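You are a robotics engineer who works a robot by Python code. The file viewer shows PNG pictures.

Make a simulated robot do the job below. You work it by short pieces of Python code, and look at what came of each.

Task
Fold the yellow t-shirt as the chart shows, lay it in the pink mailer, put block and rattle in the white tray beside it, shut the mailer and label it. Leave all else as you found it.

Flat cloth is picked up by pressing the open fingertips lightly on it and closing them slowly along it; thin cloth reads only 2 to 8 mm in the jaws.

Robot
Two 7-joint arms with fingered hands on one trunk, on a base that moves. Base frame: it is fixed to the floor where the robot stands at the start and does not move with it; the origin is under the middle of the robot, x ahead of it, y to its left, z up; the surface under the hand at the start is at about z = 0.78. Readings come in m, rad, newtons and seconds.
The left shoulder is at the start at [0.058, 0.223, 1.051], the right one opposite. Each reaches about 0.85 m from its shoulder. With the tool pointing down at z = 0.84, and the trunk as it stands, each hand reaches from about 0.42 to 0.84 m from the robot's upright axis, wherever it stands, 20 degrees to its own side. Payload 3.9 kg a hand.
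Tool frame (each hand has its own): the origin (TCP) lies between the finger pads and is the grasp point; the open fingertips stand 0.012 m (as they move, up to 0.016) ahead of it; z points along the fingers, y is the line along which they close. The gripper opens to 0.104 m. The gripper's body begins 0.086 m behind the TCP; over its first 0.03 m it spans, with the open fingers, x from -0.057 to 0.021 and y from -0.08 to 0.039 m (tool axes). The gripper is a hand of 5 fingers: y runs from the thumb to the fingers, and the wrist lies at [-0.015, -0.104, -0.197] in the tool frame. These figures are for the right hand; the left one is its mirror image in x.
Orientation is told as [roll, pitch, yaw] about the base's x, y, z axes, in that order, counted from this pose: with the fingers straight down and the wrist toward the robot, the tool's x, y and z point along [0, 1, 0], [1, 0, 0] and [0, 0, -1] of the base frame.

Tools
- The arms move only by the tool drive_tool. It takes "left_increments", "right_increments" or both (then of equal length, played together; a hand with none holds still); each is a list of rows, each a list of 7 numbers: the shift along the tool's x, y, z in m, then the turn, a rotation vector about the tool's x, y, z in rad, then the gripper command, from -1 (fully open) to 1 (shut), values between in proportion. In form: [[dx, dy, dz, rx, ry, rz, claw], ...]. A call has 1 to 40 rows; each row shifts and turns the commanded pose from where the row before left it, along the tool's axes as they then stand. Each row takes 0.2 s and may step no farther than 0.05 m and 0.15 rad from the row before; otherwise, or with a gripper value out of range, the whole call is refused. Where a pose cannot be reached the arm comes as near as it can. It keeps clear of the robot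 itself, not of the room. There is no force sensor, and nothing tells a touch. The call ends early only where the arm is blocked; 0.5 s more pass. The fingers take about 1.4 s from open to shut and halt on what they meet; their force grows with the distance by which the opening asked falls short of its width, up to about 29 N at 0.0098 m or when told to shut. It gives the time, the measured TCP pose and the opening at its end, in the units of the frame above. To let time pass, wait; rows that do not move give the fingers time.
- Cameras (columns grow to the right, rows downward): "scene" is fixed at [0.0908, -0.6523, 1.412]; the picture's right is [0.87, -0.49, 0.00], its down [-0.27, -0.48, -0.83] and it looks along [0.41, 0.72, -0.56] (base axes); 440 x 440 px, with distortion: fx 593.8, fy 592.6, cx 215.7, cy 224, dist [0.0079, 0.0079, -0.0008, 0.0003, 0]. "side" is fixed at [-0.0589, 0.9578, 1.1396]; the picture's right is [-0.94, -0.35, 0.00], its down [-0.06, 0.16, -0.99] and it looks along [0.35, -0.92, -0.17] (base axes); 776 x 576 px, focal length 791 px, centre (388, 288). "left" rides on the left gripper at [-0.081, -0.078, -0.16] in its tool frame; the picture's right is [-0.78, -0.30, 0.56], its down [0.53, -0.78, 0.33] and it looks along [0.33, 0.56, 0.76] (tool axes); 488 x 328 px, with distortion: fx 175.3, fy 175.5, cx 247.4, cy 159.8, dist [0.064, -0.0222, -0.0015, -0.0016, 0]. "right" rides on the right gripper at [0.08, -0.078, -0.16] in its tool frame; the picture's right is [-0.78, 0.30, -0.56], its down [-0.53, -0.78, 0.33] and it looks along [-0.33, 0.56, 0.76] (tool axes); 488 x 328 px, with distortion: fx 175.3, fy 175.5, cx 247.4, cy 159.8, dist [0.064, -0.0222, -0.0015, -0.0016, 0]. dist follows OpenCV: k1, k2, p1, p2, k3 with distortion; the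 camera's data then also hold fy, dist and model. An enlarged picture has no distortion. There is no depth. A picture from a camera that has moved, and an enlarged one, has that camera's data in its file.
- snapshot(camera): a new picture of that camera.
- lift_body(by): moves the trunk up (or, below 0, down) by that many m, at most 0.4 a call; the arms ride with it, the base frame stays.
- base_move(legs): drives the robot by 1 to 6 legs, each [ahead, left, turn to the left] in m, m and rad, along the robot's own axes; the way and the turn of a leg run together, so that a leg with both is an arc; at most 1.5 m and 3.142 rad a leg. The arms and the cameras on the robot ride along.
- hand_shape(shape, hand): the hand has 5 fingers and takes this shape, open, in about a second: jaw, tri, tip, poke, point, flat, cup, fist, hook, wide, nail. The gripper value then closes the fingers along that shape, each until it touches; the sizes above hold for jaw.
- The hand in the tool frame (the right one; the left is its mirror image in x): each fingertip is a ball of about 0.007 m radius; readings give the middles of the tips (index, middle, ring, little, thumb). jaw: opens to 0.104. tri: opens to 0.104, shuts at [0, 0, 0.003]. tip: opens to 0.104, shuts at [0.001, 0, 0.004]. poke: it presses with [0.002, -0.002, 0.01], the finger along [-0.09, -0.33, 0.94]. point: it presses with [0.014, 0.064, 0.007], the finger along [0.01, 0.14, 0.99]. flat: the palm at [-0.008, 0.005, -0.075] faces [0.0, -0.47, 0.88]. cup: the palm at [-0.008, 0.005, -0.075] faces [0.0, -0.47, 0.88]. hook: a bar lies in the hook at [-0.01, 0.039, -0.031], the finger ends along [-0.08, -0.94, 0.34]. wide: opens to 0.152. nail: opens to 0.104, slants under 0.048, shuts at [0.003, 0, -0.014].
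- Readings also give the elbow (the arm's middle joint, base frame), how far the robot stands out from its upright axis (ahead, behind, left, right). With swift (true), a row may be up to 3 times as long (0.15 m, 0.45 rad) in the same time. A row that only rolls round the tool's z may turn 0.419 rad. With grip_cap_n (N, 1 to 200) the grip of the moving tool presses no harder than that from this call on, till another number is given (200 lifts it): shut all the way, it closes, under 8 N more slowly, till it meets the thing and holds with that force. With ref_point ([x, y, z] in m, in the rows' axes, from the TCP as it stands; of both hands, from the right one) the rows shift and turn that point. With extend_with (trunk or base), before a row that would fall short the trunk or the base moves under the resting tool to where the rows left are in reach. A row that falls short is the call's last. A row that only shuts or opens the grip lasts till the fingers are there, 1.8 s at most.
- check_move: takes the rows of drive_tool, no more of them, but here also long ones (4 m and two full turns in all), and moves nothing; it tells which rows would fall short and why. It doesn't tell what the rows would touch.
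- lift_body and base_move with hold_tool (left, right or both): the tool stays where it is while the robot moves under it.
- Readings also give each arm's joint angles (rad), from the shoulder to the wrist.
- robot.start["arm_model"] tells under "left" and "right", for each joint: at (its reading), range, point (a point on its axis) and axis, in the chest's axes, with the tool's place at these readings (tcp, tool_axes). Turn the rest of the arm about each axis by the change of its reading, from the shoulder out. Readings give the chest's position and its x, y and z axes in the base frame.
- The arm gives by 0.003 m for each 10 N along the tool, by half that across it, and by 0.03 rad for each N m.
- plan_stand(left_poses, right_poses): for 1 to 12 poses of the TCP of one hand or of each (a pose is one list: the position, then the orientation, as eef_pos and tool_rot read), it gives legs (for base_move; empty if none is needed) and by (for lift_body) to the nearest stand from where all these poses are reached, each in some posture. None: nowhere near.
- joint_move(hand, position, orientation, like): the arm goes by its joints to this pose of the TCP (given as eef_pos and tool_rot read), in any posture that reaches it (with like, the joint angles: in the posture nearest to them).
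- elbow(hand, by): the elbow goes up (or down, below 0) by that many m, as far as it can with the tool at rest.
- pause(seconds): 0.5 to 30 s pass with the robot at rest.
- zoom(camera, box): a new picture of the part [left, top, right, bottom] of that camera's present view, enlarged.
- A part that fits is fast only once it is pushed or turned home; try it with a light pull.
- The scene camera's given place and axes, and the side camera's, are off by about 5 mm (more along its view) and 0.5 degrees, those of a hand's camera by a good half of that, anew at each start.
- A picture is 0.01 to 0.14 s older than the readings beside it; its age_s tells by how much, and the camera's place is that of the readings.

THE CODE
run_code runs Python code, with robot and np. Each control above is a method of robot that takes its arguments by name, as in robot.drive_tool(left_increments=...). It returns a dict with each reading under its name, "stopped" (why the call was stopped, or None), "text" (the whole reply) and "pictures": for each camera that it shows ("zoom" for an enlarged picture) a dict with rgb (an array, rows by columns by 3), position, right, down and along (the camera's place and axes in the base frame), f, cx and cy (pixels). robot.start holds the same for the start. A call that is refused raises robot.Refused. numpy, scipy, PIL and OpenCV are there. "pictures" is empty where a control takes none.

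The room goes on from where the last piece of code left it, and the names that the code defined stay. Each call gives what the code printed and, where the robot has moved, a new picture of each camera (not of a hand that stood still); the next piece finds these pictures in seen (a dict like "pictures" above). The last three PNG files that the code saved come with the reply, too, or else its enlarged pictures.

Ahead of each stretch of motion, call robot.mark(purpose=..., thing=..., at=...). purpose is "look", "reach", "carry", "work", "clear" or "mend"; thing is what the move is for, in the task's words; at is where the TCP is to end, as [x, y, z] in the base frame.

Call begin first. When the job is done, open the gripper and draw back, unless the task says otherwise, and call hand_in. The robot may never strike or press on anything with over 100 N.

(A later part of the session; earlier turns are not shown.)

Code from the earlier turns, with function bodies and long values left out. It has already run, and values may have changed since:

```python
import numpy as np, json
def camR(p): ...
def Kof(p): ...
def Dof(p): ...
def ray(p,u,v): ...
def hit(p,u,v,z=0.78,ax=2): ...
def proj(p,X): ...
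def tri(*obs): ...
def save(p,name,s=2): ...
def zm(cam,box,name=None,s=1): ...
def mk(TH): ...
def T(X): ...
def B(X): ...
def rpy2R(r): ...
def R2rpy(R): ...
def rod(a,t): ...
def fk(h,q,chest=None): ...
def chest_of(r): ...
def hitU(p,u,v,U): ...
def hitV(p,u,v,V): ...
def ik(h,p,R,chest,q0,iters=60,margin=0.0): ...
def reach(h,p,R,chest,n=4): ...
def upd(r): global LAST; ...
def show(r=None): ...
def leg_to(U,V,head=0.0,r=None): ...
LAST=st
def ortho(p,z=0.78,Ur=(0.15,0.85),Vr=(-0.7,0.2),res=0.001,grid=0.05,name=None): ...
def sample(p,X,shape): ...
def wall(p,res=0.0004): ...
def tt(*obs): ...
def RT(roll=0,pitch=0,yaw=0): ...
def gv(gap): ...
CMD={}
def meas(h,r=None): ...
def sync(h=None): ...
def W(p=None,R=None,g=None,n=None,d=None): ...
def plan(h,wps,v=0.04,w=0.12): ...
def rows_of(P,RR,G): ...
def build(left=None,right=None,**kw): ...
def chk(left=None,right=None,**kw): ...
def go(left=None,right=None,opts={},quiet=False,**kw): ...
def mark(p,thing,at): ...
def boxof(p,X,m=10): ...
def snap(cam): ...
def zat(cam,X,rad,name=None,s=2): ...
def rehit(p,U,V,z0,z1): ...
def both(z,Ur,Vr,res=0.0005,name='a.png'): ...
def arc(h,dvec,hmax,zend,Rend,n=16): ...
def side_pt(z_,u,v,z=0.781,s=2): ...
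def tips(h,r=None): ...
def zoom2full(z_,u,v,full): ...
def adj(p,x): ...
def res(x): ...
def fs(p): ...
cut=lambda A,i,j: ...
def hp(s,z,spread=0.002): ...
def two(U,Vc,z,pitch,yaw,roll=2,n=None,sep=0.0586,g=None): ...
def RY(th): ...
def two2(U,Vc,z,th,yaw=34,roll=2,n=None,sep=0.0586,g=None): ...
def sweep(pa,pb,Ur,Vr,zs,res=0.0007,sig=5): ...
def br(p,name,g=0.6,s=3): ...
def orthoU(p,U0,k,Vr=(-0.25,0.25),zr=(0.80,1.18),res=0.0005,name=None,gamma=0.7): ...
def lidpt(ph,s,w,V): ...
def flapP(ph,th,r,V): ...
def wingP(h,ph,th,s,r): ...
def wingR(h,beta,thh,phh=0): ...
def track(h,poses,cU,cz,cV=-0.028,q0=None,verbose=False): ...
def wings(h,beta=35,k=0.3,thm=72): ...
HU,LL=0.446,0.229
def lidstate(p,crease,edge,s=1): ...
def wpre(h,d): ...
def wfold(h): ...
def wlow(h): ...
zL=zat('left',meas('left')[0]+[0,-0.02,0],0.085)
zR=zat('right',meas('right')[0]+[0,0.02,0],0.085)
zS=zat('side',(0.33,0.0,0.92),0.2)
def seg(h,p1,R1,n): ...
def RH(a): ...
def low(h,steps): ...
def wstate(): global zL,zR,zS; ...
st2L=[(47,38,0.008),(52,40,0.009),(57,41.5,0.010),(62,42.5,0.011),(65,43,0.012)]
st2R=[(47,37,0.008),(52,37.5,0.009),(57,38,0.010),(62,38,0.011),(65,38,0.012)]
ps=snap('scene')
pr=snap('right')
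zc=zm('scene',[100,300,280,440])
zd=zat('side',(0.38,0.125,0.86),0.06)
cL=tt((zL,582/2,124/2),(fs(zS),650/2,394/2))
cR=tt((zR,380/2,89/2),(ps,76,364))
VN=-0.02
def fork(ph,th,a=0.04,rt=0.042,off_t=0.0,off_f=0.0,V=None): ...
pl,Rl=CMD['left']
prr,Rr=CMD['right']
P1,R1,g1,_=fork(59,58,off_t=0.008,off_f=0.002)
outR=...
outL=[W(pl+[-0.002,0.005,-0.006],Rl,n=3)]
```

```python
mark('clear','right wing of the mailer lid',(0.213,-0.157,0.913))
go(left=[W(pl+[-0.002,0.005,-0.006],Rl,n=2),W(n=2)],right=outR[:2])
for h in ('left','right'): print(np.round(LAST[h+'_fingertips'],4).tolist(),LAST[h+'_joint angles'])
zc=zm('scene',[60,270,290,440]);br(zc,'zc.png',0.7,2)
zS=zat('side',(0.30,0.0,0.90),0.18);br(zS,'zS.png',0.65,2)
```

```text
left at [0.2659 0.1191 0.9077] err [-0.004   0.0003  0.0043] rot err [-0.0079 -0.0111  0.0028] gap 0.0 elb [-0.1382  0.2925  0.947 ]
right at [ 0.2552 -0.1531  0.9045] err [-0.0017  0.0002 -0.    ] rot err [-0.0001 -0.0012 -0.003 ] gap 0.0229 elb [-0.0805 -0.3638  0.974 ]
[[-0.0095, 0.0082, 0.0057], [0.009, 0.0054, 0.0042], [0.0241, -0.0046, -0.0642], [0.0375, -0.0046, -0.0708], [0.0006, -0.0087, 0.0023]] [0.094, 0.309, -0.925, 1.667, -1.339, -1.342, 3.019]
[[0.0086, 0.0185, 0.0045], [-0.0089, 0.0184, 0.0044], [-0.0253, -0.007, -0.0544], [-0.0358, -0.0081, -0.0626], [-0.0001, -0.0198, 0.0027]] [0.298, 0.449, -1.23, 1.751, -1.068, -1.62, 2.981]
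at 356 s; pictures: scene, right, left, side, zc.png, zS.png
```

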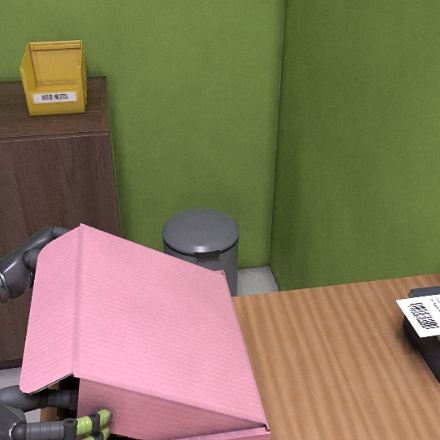

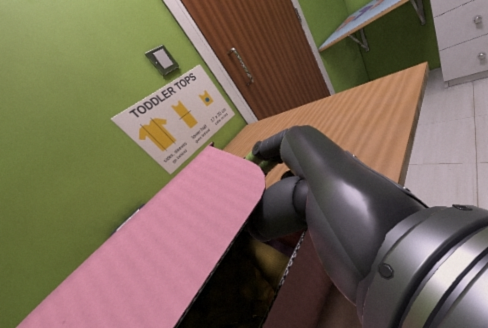

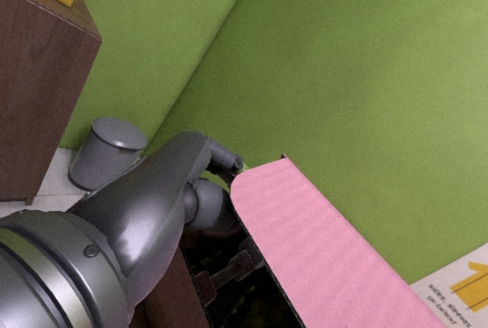

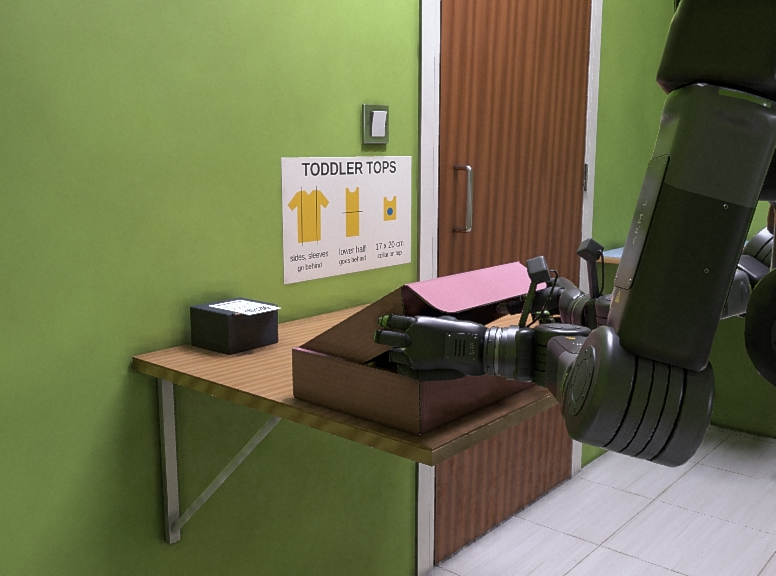

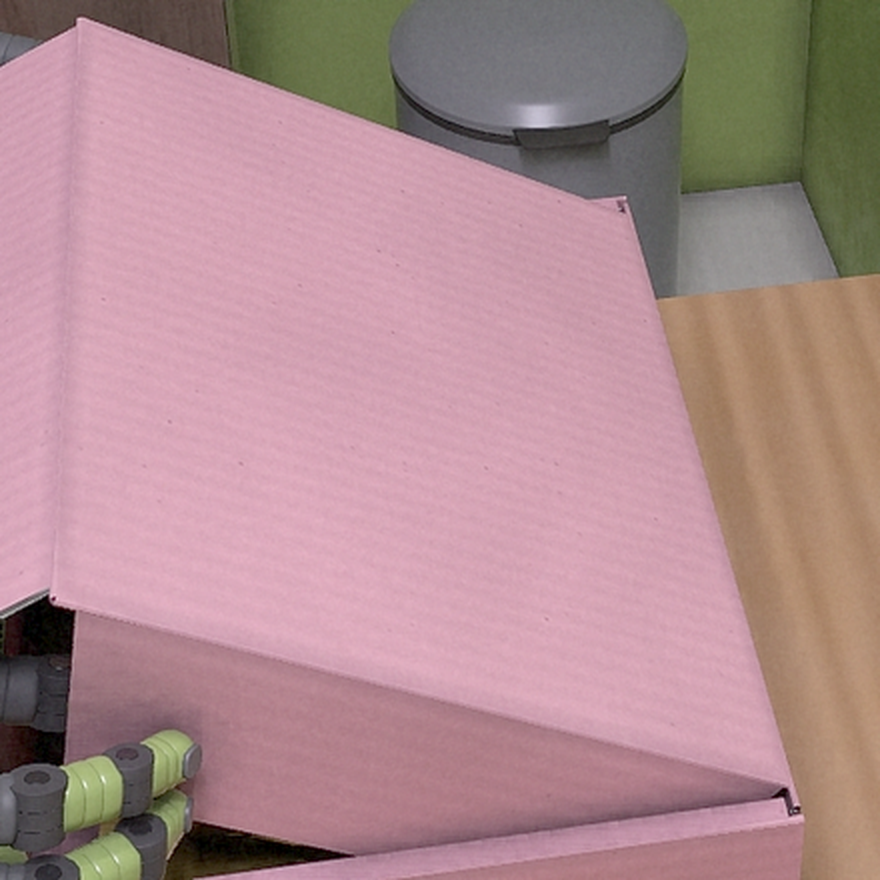

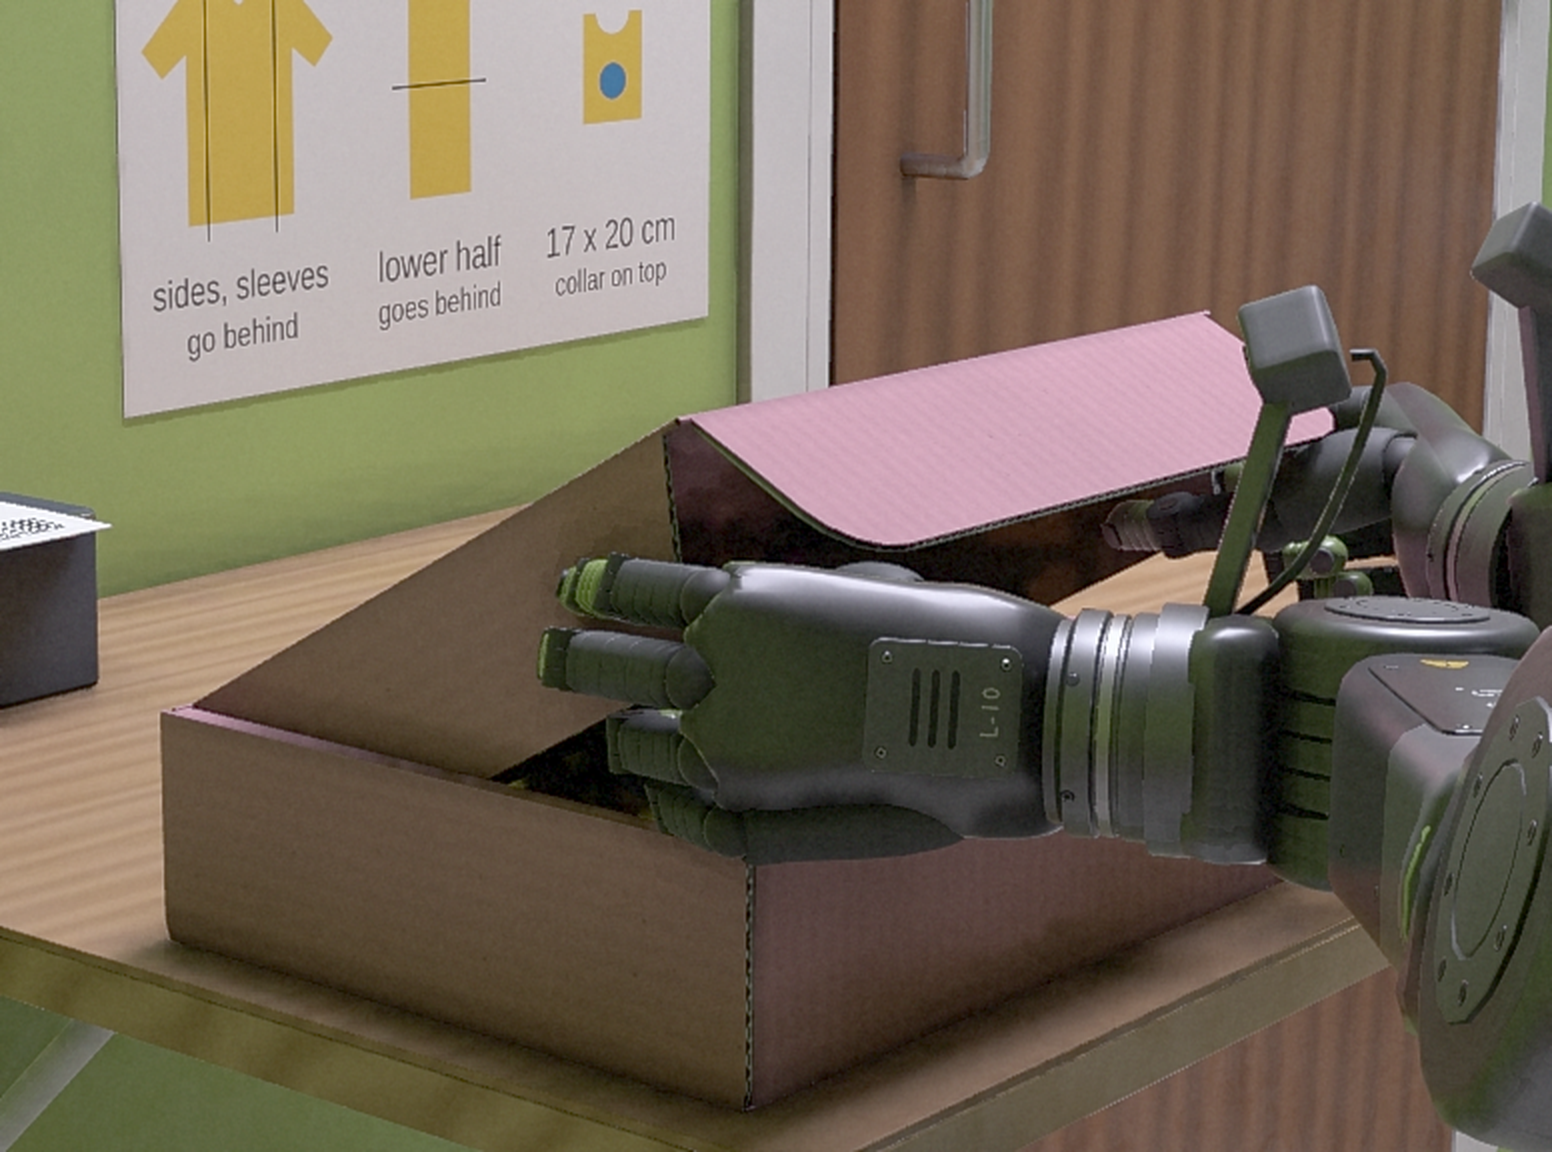

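```python
VN=-0.025;HU=0.439
P1,R1,g1,_=fork(61.5,58,off_t=0.008,off_f=0.002)
outR=[W((0.212,-0.162,0.909),RY(-2)@Rr,gv(0.024),n=2),W((0.192,-0.222,0.922),wingR('right',18,52),gv(0.035),n=4),
      W((0.203,-0.24,0.985),RT(45,-8,-25),gv(0.05)),W((0.23,-0.125,1.028),RT(15,-3,-5),gv(0.065)),W(P1+[0,-0.003,0.022],R1,gv(g1),n=3)]
chk(right=outR)
mark('reach','front flap of the mailer lid',P1)
go(right=outR)
print(tips('right'))
zR=zat('right',meas('right')[0]+[0,0.03,-0.04],0.12);br(zR,'zR.png',0.7,2)
zS=zat('side',(0.27,0.0,0.93),0.15);br(zS,'zS.png',0.65,2)
```

```text
right_increments 21 max 0.0418 0.116
every row is in reach
right fingertips at the last pose, as now bent (base frame): [[0.23, -0.104, 0.979], [0.225, -0.121, 0.979], [0.197, -0.128, 1.039], [0.193, -0.138, 1.046], [0.192, -0.1, 0.982]]
right at [ 0.2342 -0.0288  0.9834] err [-0.0014 -0.0008 -0.0003] rot err [ 0.002  -0.0047  0.0015] gap 0.071 elb [ 0.0923 -0.3302  1.097 ]
[[ 0.2758 -0.0198  0.9778]
 [ 0.2762 -0.0383  0.9778]
 [ 0.2292 -0.0542  1.038 ]
 [ 0.2285 -0.0647  1.0462]
 [ 0.191  -0.0289  0.9816]]
at 361 s; pictures: scene, right, side, zR.png, zS.png
```

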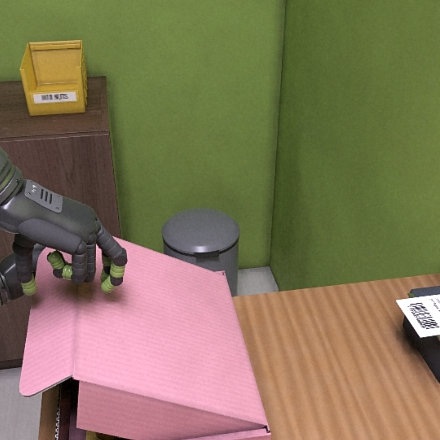

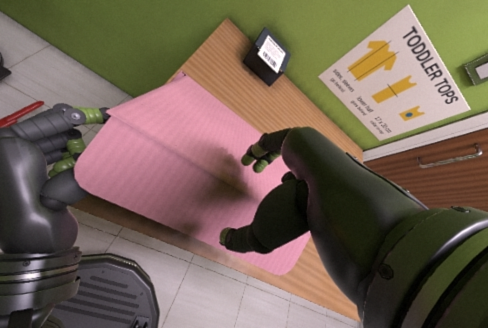

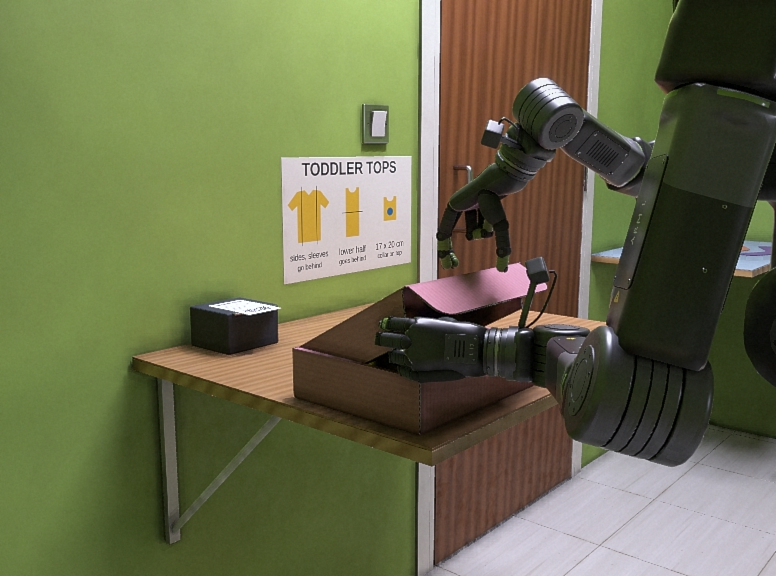

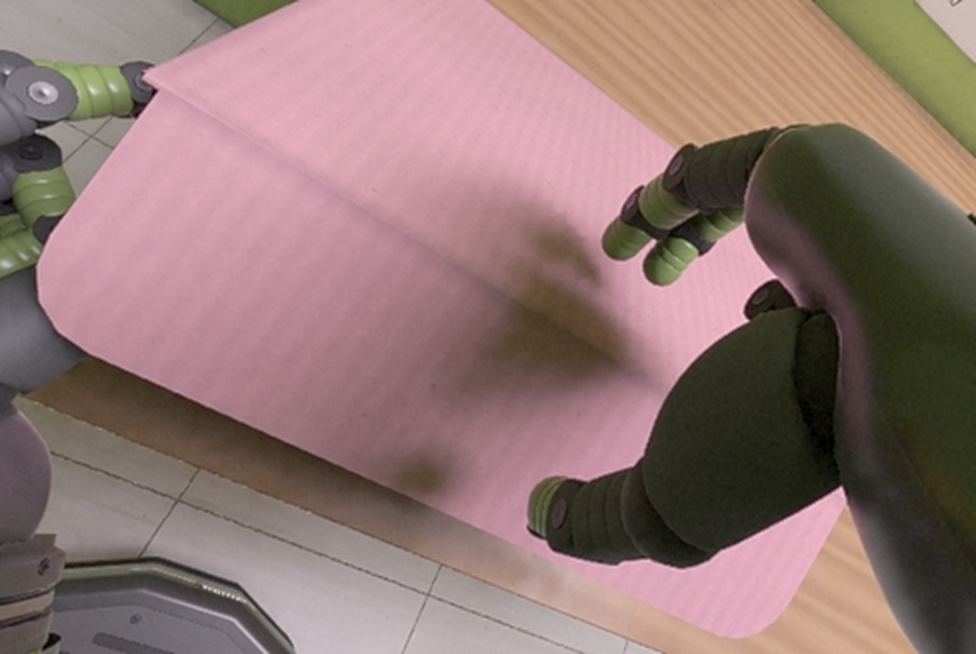

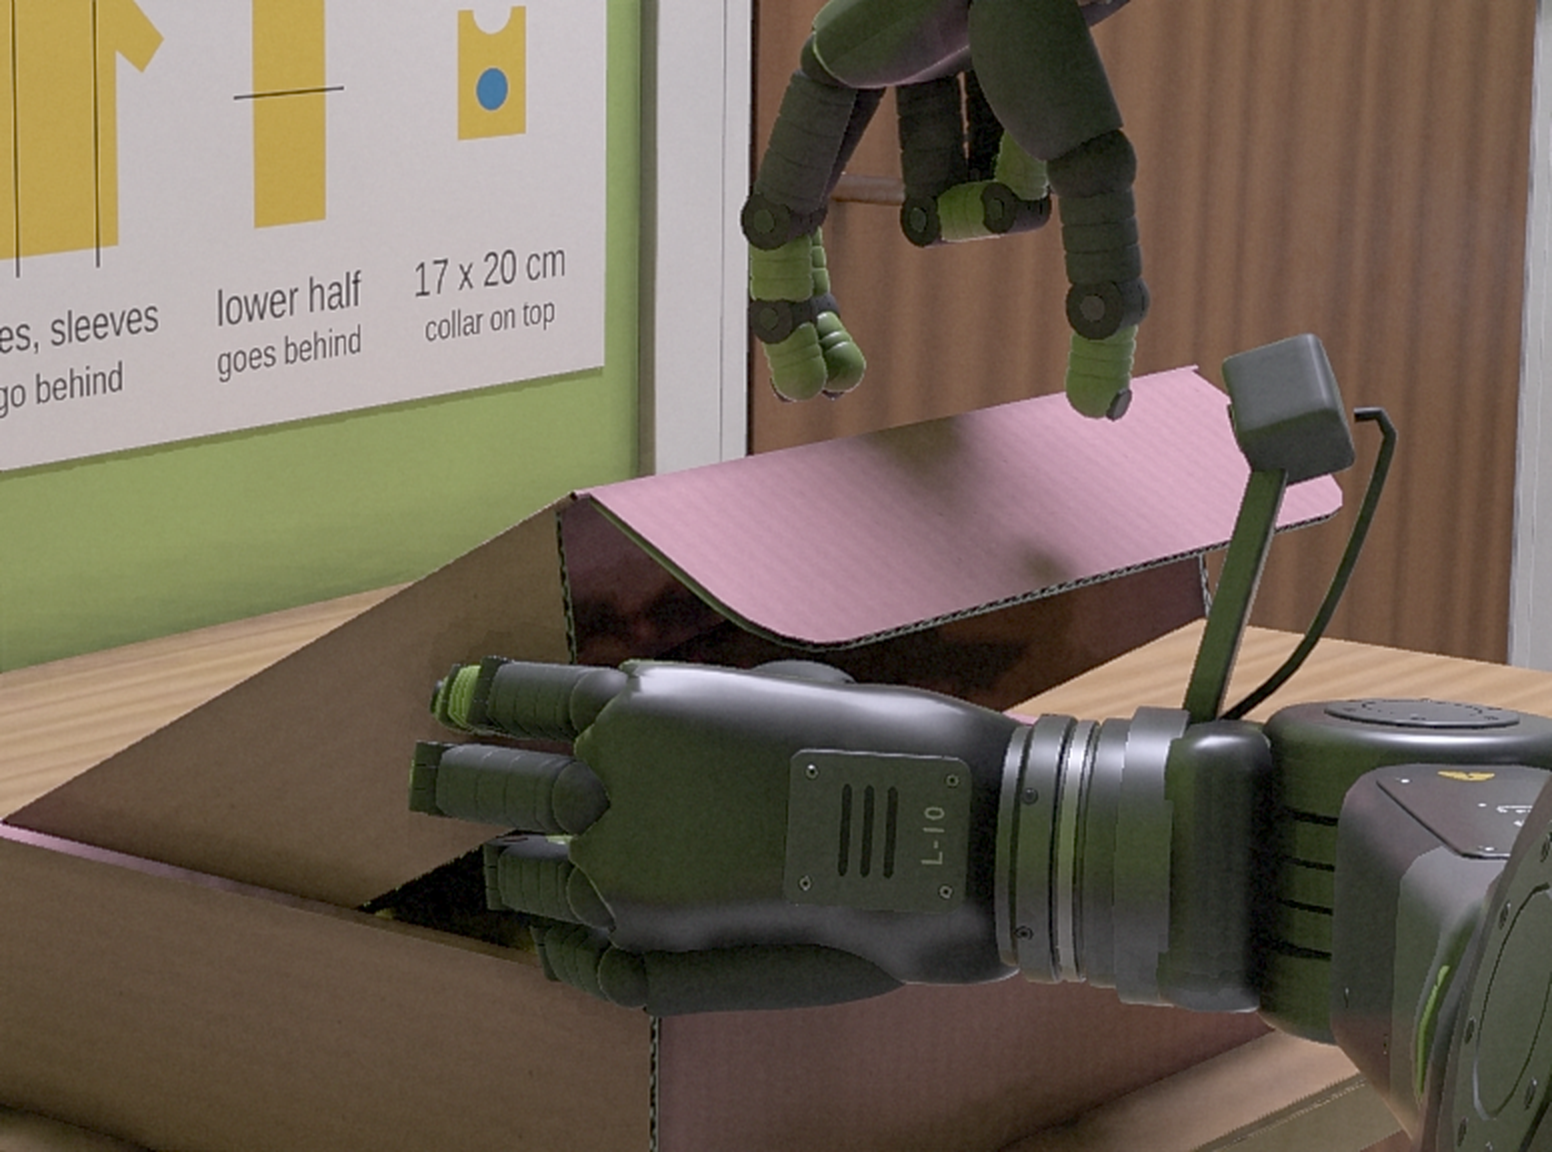

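```python
zL=zat('left',meas('left')[0]+[-0.04,-0.06,0.0],0.10);br(zL,'zL.png',0.55,3)
pr=snap('right');br(pr,'pr.png',0.7,3);plf=snap('left');br(plf,'plf.png',0.5,3)
```

```text
at 361 s; pictures: zL.png, pr.png, plf.png
```

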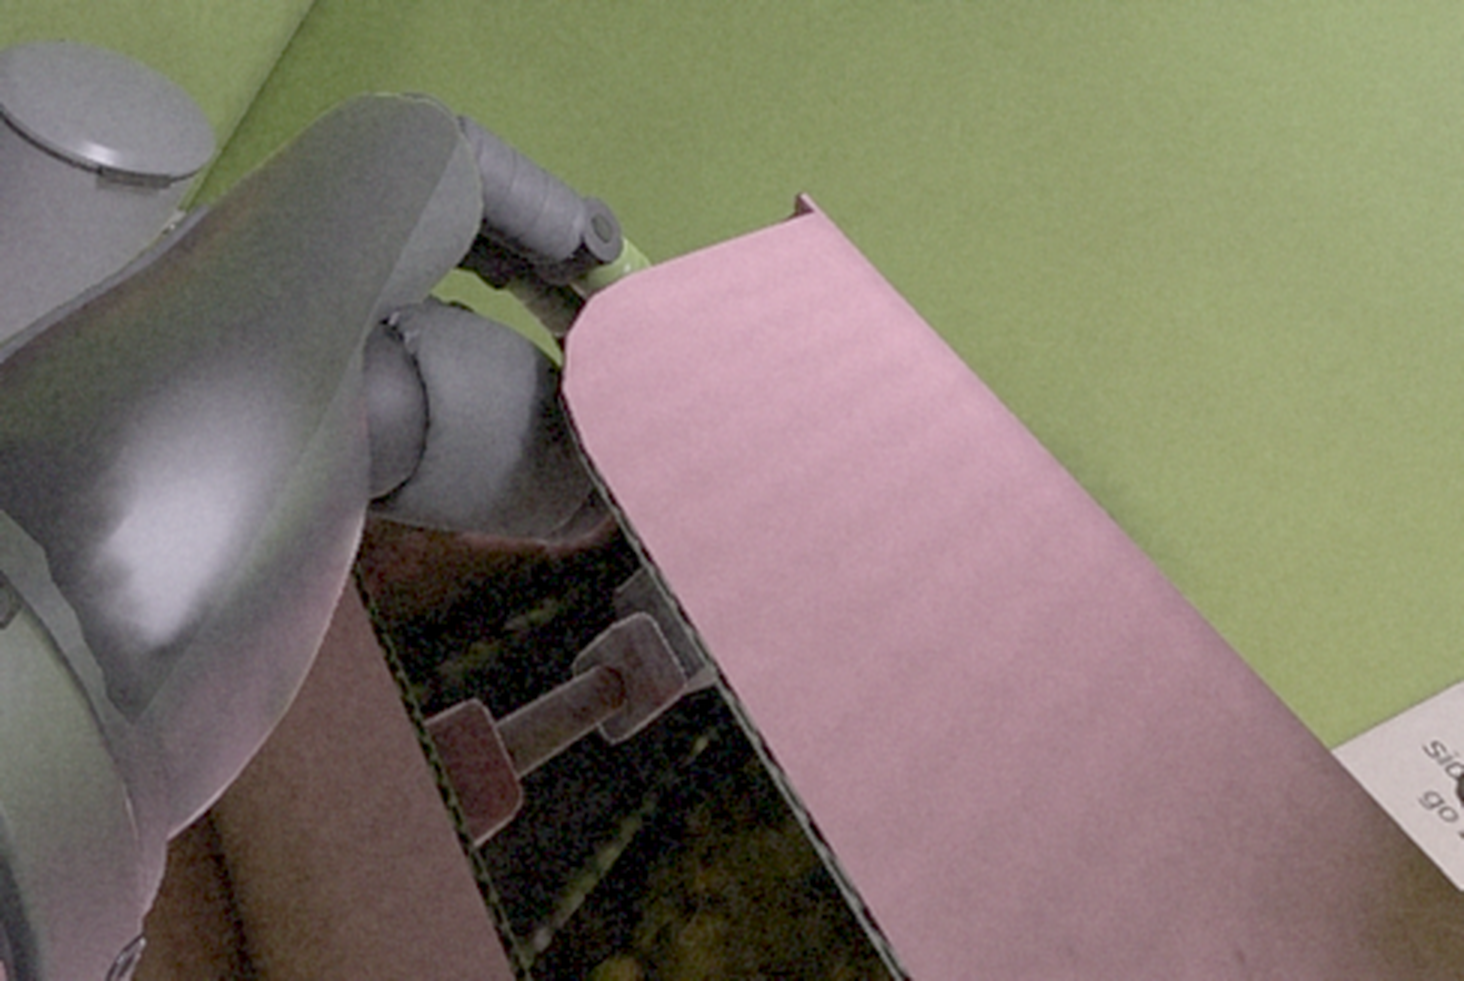

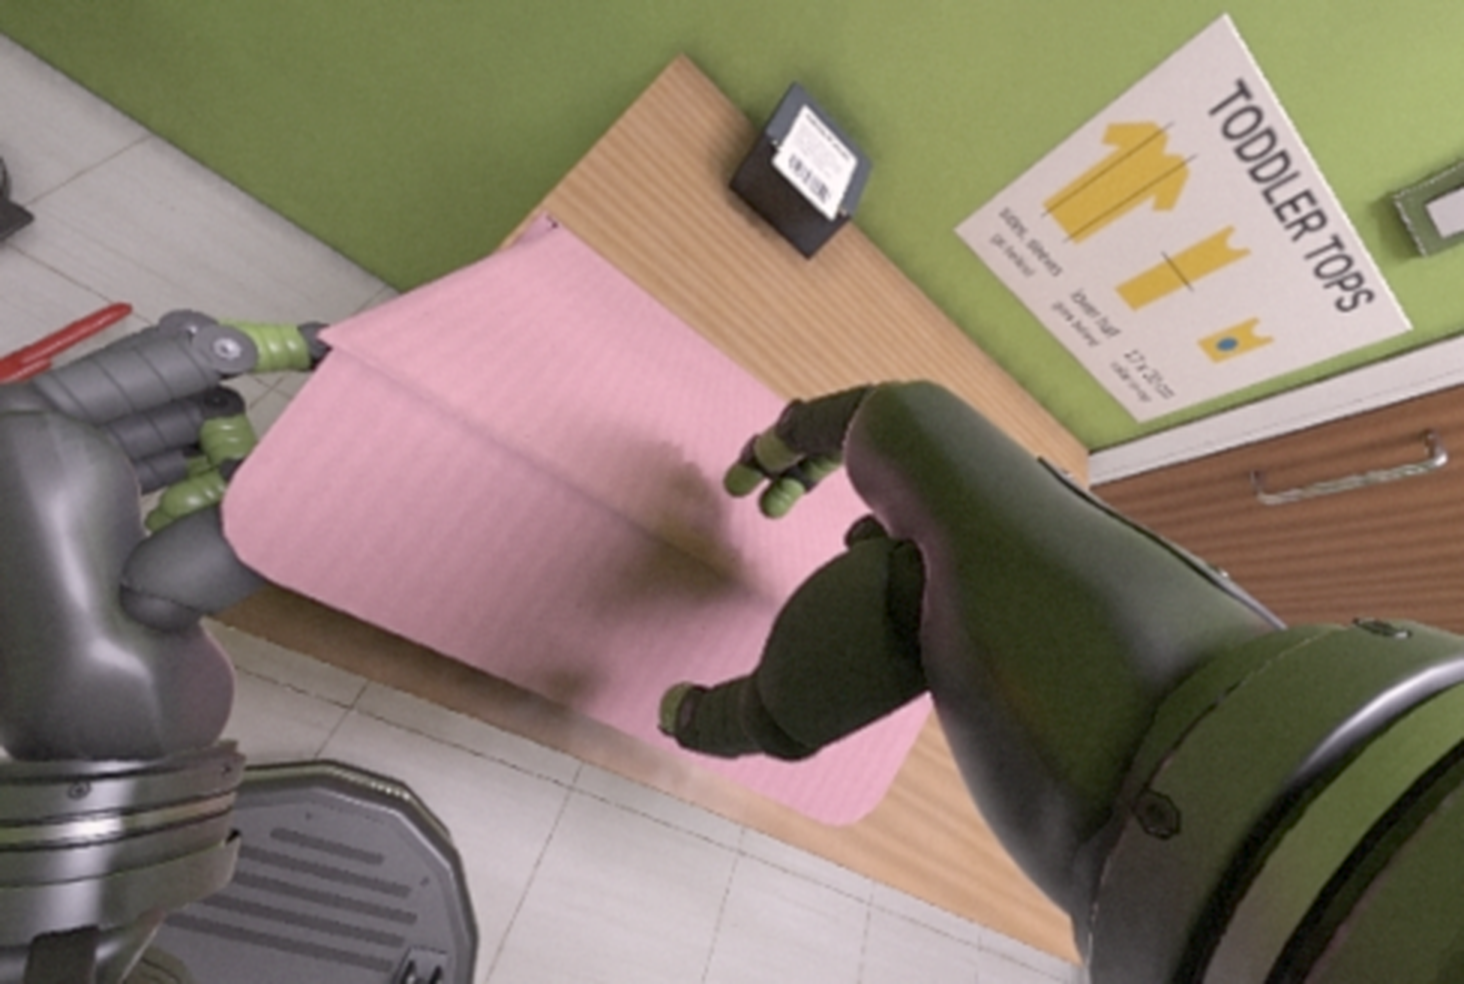

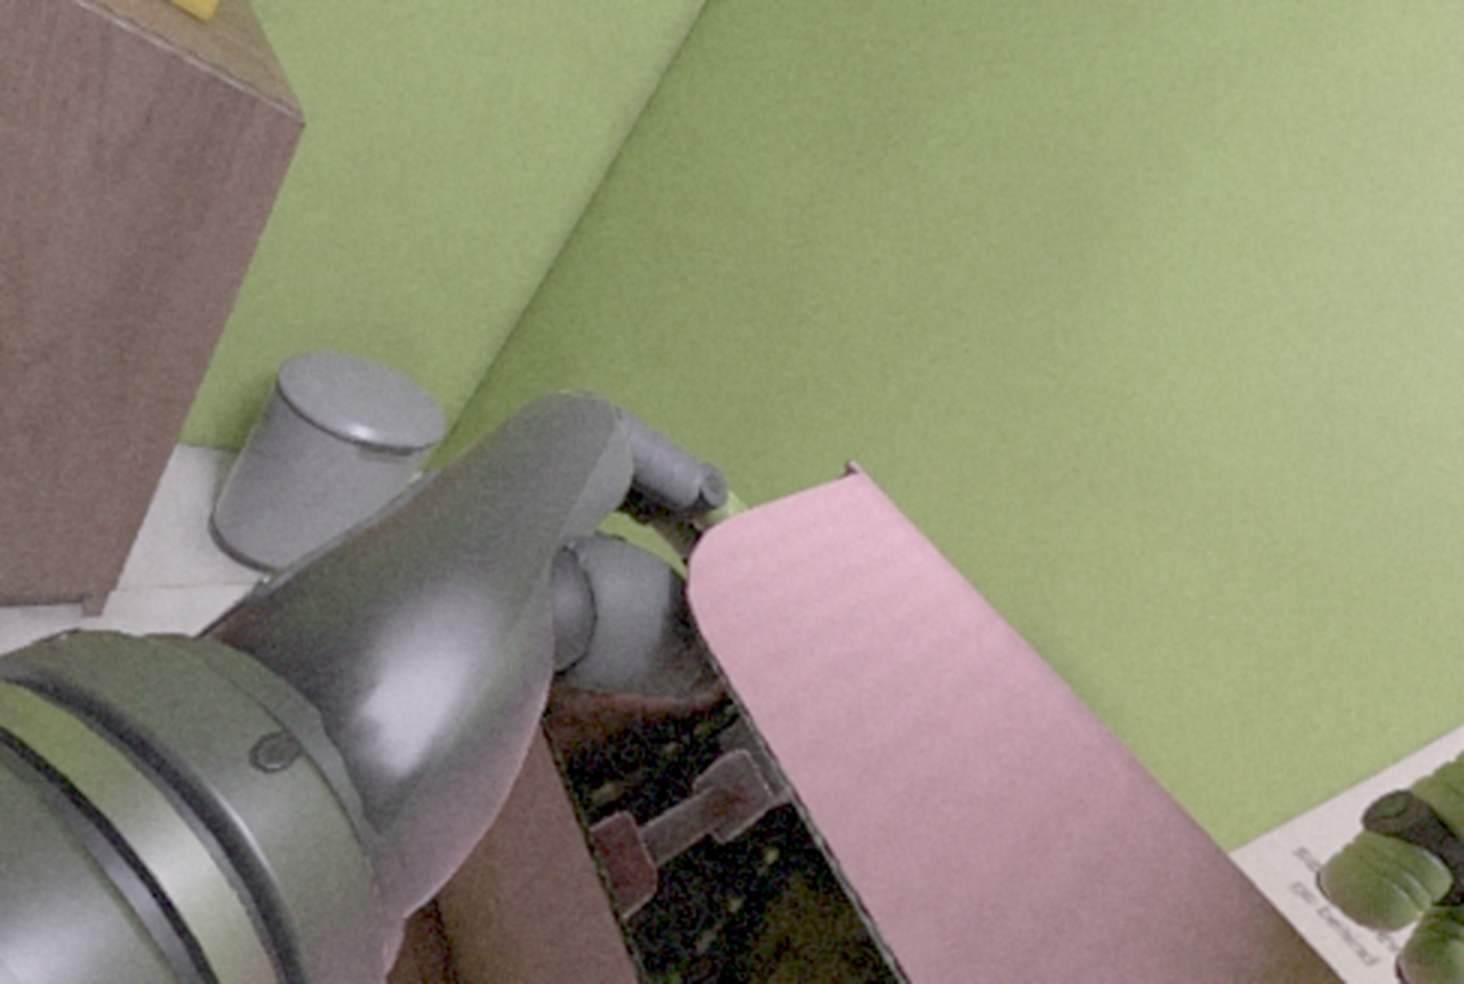

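```python
print('creaseL',tt((zR,146/2,75/2),(zL,805/3,196/3)))
def plane(p,a,b,s):
    o,d1=ray(p,a[0]/s,a[1]/s);_,d2=ray(p,b[0]/s,b[1]/s);n=np.cross(T(d1),T(d2));return T(o),n/np.linalg.norm(n)
def line2(p1,p2,Vs):
    out=[]
    for V in Vs:
        A=np.array([p1[1],p2[1],[0,1,0]]);b=np.array([p1[1]@p1[0],p2[1]@p2[0],V]);out.append(np.linalg.solve(A,b))
    return np.round(out,4)
print('crease',line2(plane(zR,(190,113),(520,300),2),plane(zL,(900,300),(1400,822),3),[0.11,-0.025,-0.16]))
print('edge',line2(plane(zR,(120,372),(690,628),2),plane(zL,(600,470),(905,975),3),[0.11,-0.025,-0.16]))
print('front wall',T(hit(zL,358/3,572/3,0.853)),T(hit(zL,525/3,975/3,0.853)))
print('hinge',T(hit(pr,560/3,222/3,0.858)),T(hit(pr,785/3,397/3,0.858)),'corner',T(hit(pr,546/3,212/3,0.854)))
```

```text
creaseL (array([0.2436, 0.1154, 0.9646]), [0.002, 0.002])
crease [[ 0.2402  0.11    0.9643]
 [ 0.2438 -0.025   0.9652]
 [ 0.2473 -0.16    0.9661]]
edge [[ 0.1794  0.11    0.9352]
 [ 0.1789 -0.025   0.9338]
 [ 0.1784 -0.16    0.9324]]
front wall [0.2063 0.1114 0.853 ] [0.2057 0.0403 0.853 ]
hinge [0.445  0.1164 0.858 ] [ 0.4477 -0.081   0.858 ] corner [0.4481 0.127  0.854 ]
at 361 s; pictures: none, as the robot has not moved
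```

```python
HU=0.443
P1,R1,g1,_=fork(62,55,off_t=0.005,off_f=0.0)
print(P1,g1)
go(right=[W(P1+[0,0,0.006],R1,gv(g1),n=2),W(P1,R1,n=1)])
print(tips('right'))
pl,Rl=CMD['left']
outL=[W(pl+[-0.004,0.002,0.003],Rl,gv(0.012),n=2),W(pl+[-0.008,0.003,0.004],Rl,gv(0.022),n=2),W((0.212,0.124,0.908),RY(-1)@Rl,gv(0.024),n=3),W((0.192,0.185,0.918),wingR('left',18,52),gv(0.035),n=4),W((0.215,0.235,0.935),RT(-48,-8,5),gv(0.04))]
chk(left=outL)
mark('clear','left wing of the mailer lid',(0.215,0.235,0.935))
go(left=outL[:2])
zS=zat('side',(0.30,0.0,0.90),0.18);br(zS,'zS.png',0.65,2)
zR=zat('right',(0.27,0.10,0.92),0.09);br(zR,'zR.png',0.7,2)
print(tips('right'))
```

```text
[ 0.2389 -0.025   0.9588] 0.06896770336372708
right at [ 0.2384 -0.0251  0.9597] err [-0.0005 -0.0001  0.0009] rot err [ 0.003  -0.0111  0.0014] gap 0.0692 elb [ 0.0857 -0.3295  1.087 ]
[[ 0.2788 -0.017   0.9538]
 [ 0.279  -0.0337  0.9553]
 [ 0.2336 -0.0506  1.0143]
 [ 0.2329 -0.0611  1.0225]
 [ 0.1969 -0.025   0.9585]]
left_increments 19 max 0.0215 0.12
every row is in reach
left fingertips at the last pose, as now bent (base frame): [[0.282, 0.138, 0.94], [0.285, 0.151, 0.928], [0.29, 0.213, 0.96], [0.293, 0.225, 0.955], [0.27, 0.148, 0.933]]
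left at [0.2603 0.1215 0.908 ] err [-0.0015 -0.0003  0.0006] rot err [-0.0014 -0.0005  0.0009] gap 0.0222 elb [-0.144   0.2968  0.948 ]
[[ 0.2789 -0.0171  0.9525]
 [ 0.2801 -0.0343  0.9524]
 [ 0.2339 -0.0508  1.0131]
 [ 0.2332 -0.0613  1.0213]
 [ 0.1971 -0.0251  0.9573]]
at 364 s; pictures: scene, right, left, side, zS.png, zR.png
```

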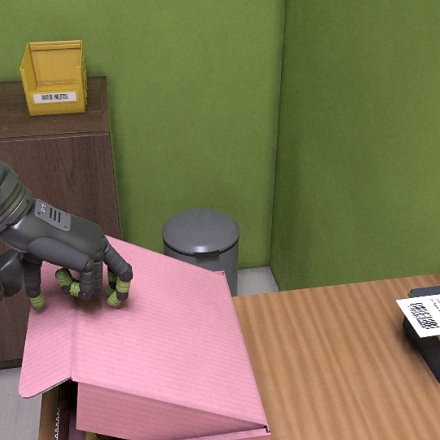

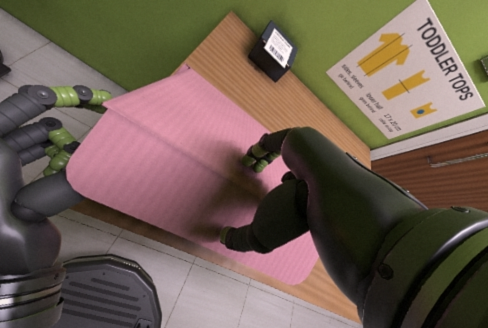

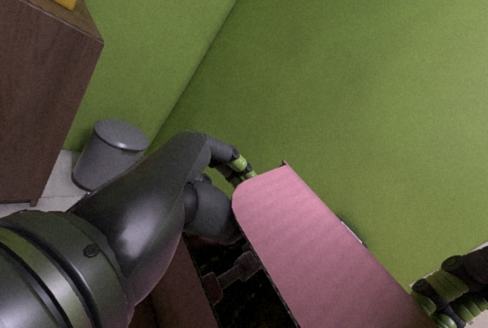

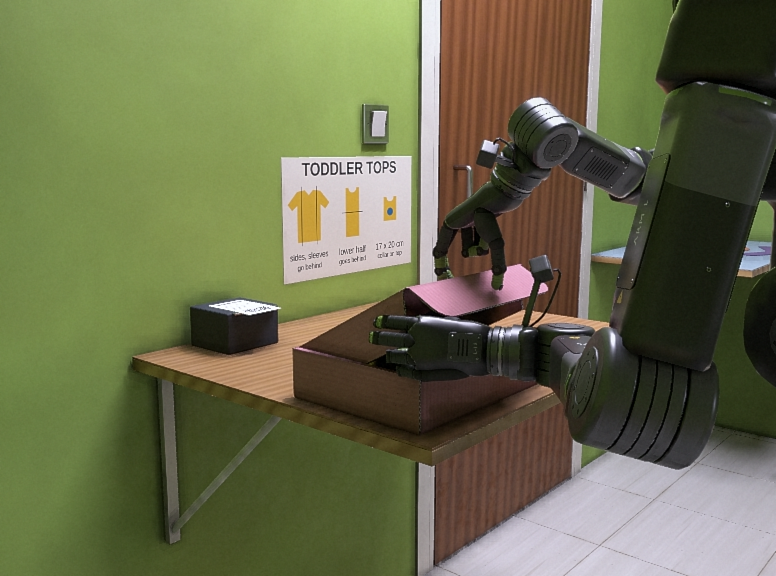

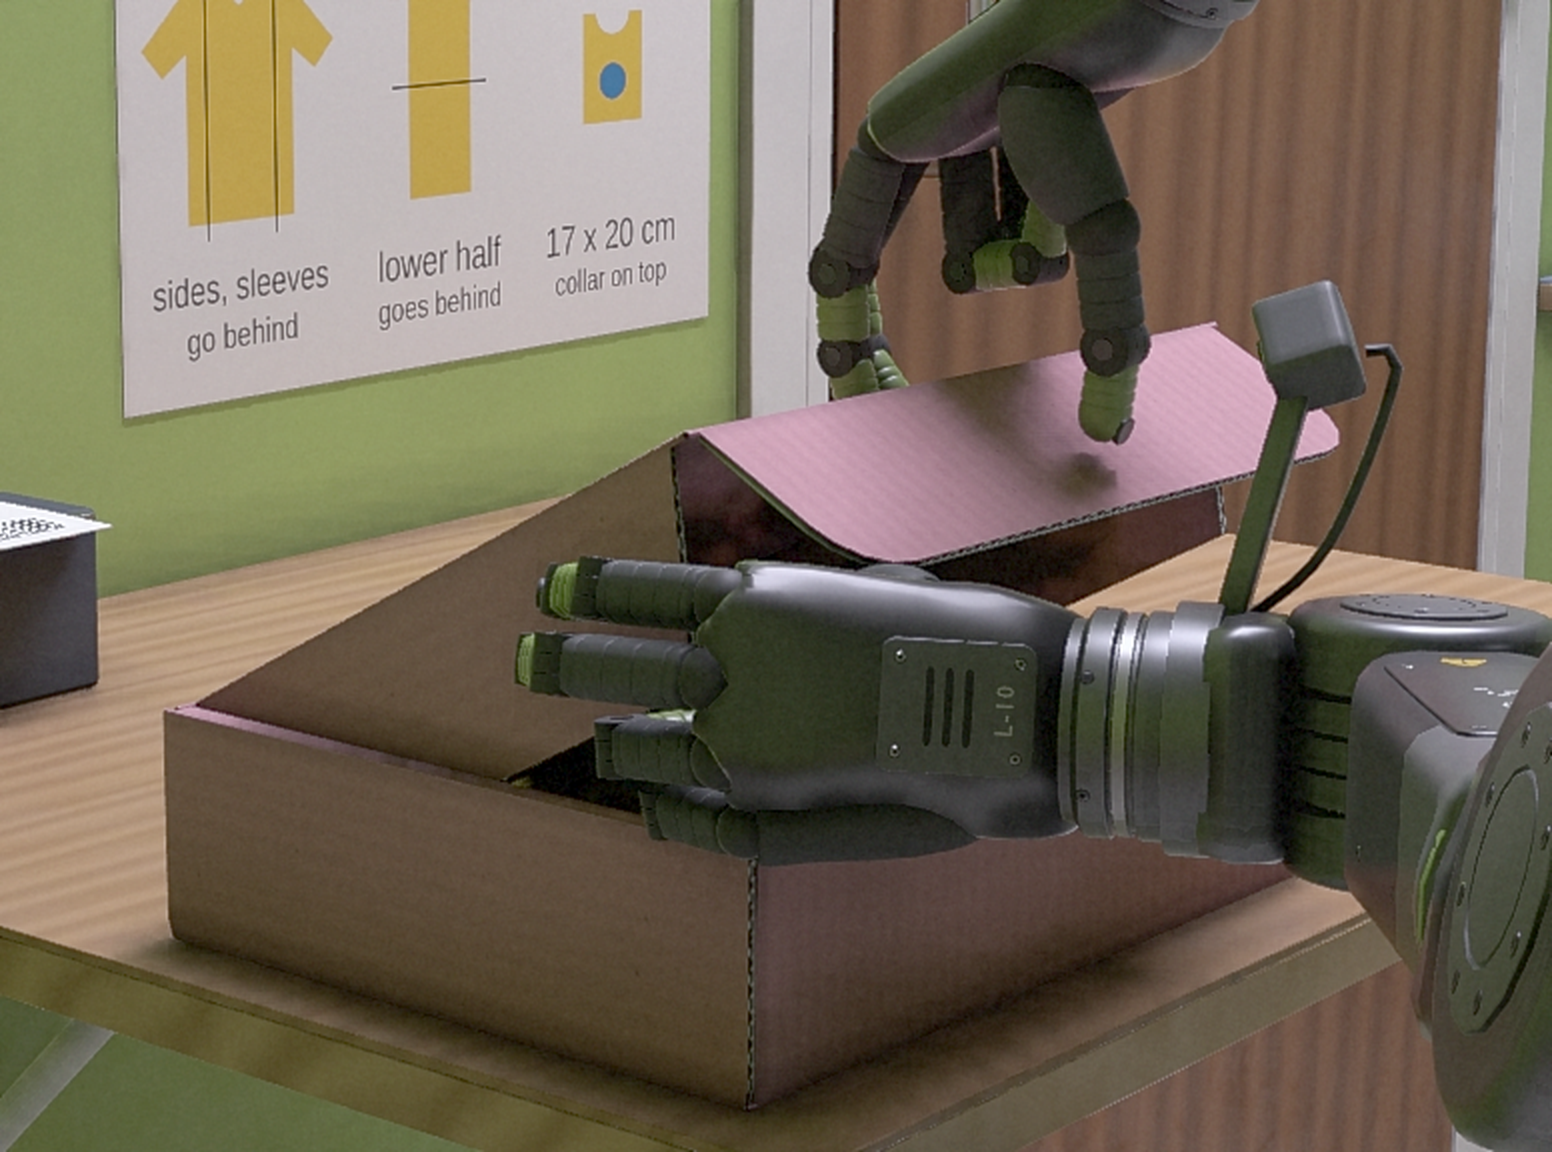

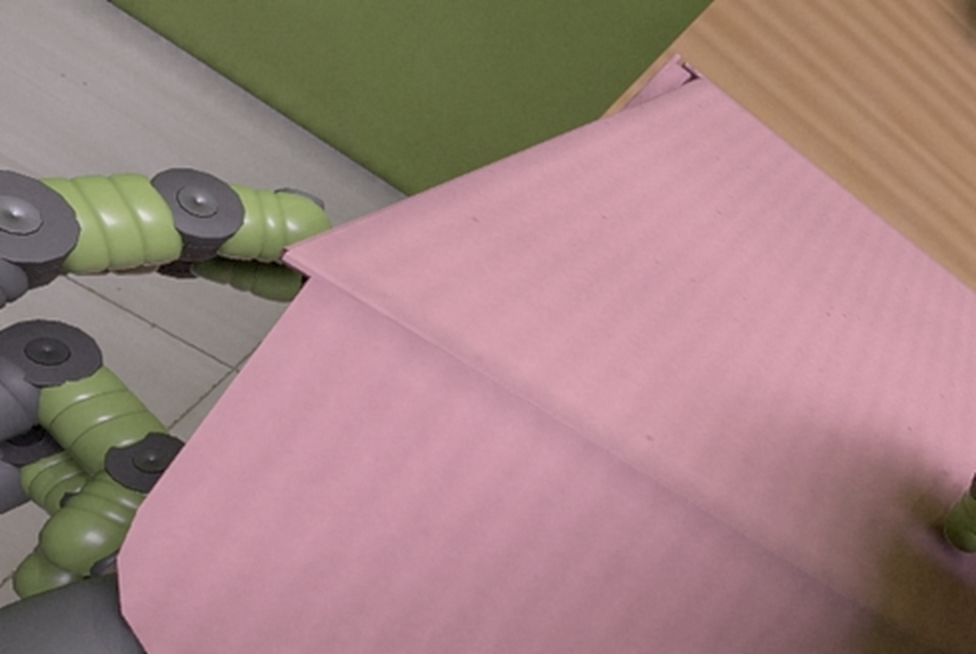

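```python
go(left=outL[2:])
zS=zat('side',(0.27,0.0,0.90),0.15);br(zS,'zS.png',0.65,2)
zL=zat('left',(0.22,0.0,0.90),0.13);br(zL,'zL.png',0.6,3)
print(tips('right'))
```

```text
left at [0.2131 0.2357 0.9355] err [-0.0019  0.0007  0.0005] rot err [-0.0032 -0.0007 -0.0001] gap 0.0392 elb [-0.1463  0.5244  1.184 ]
[[ 0.2784 -0.0161  0.9519]
 [ 0.2795 -0.0333  0.9518]
 [ 0.2339 -0.0497  1.0128]
 [ 0.2333 -0.0602  1.0211]
 [ 0.1966 -0.0241  0.9574]]
at 367 s; pictures: scene, left, side, zS.png, zL.png
```

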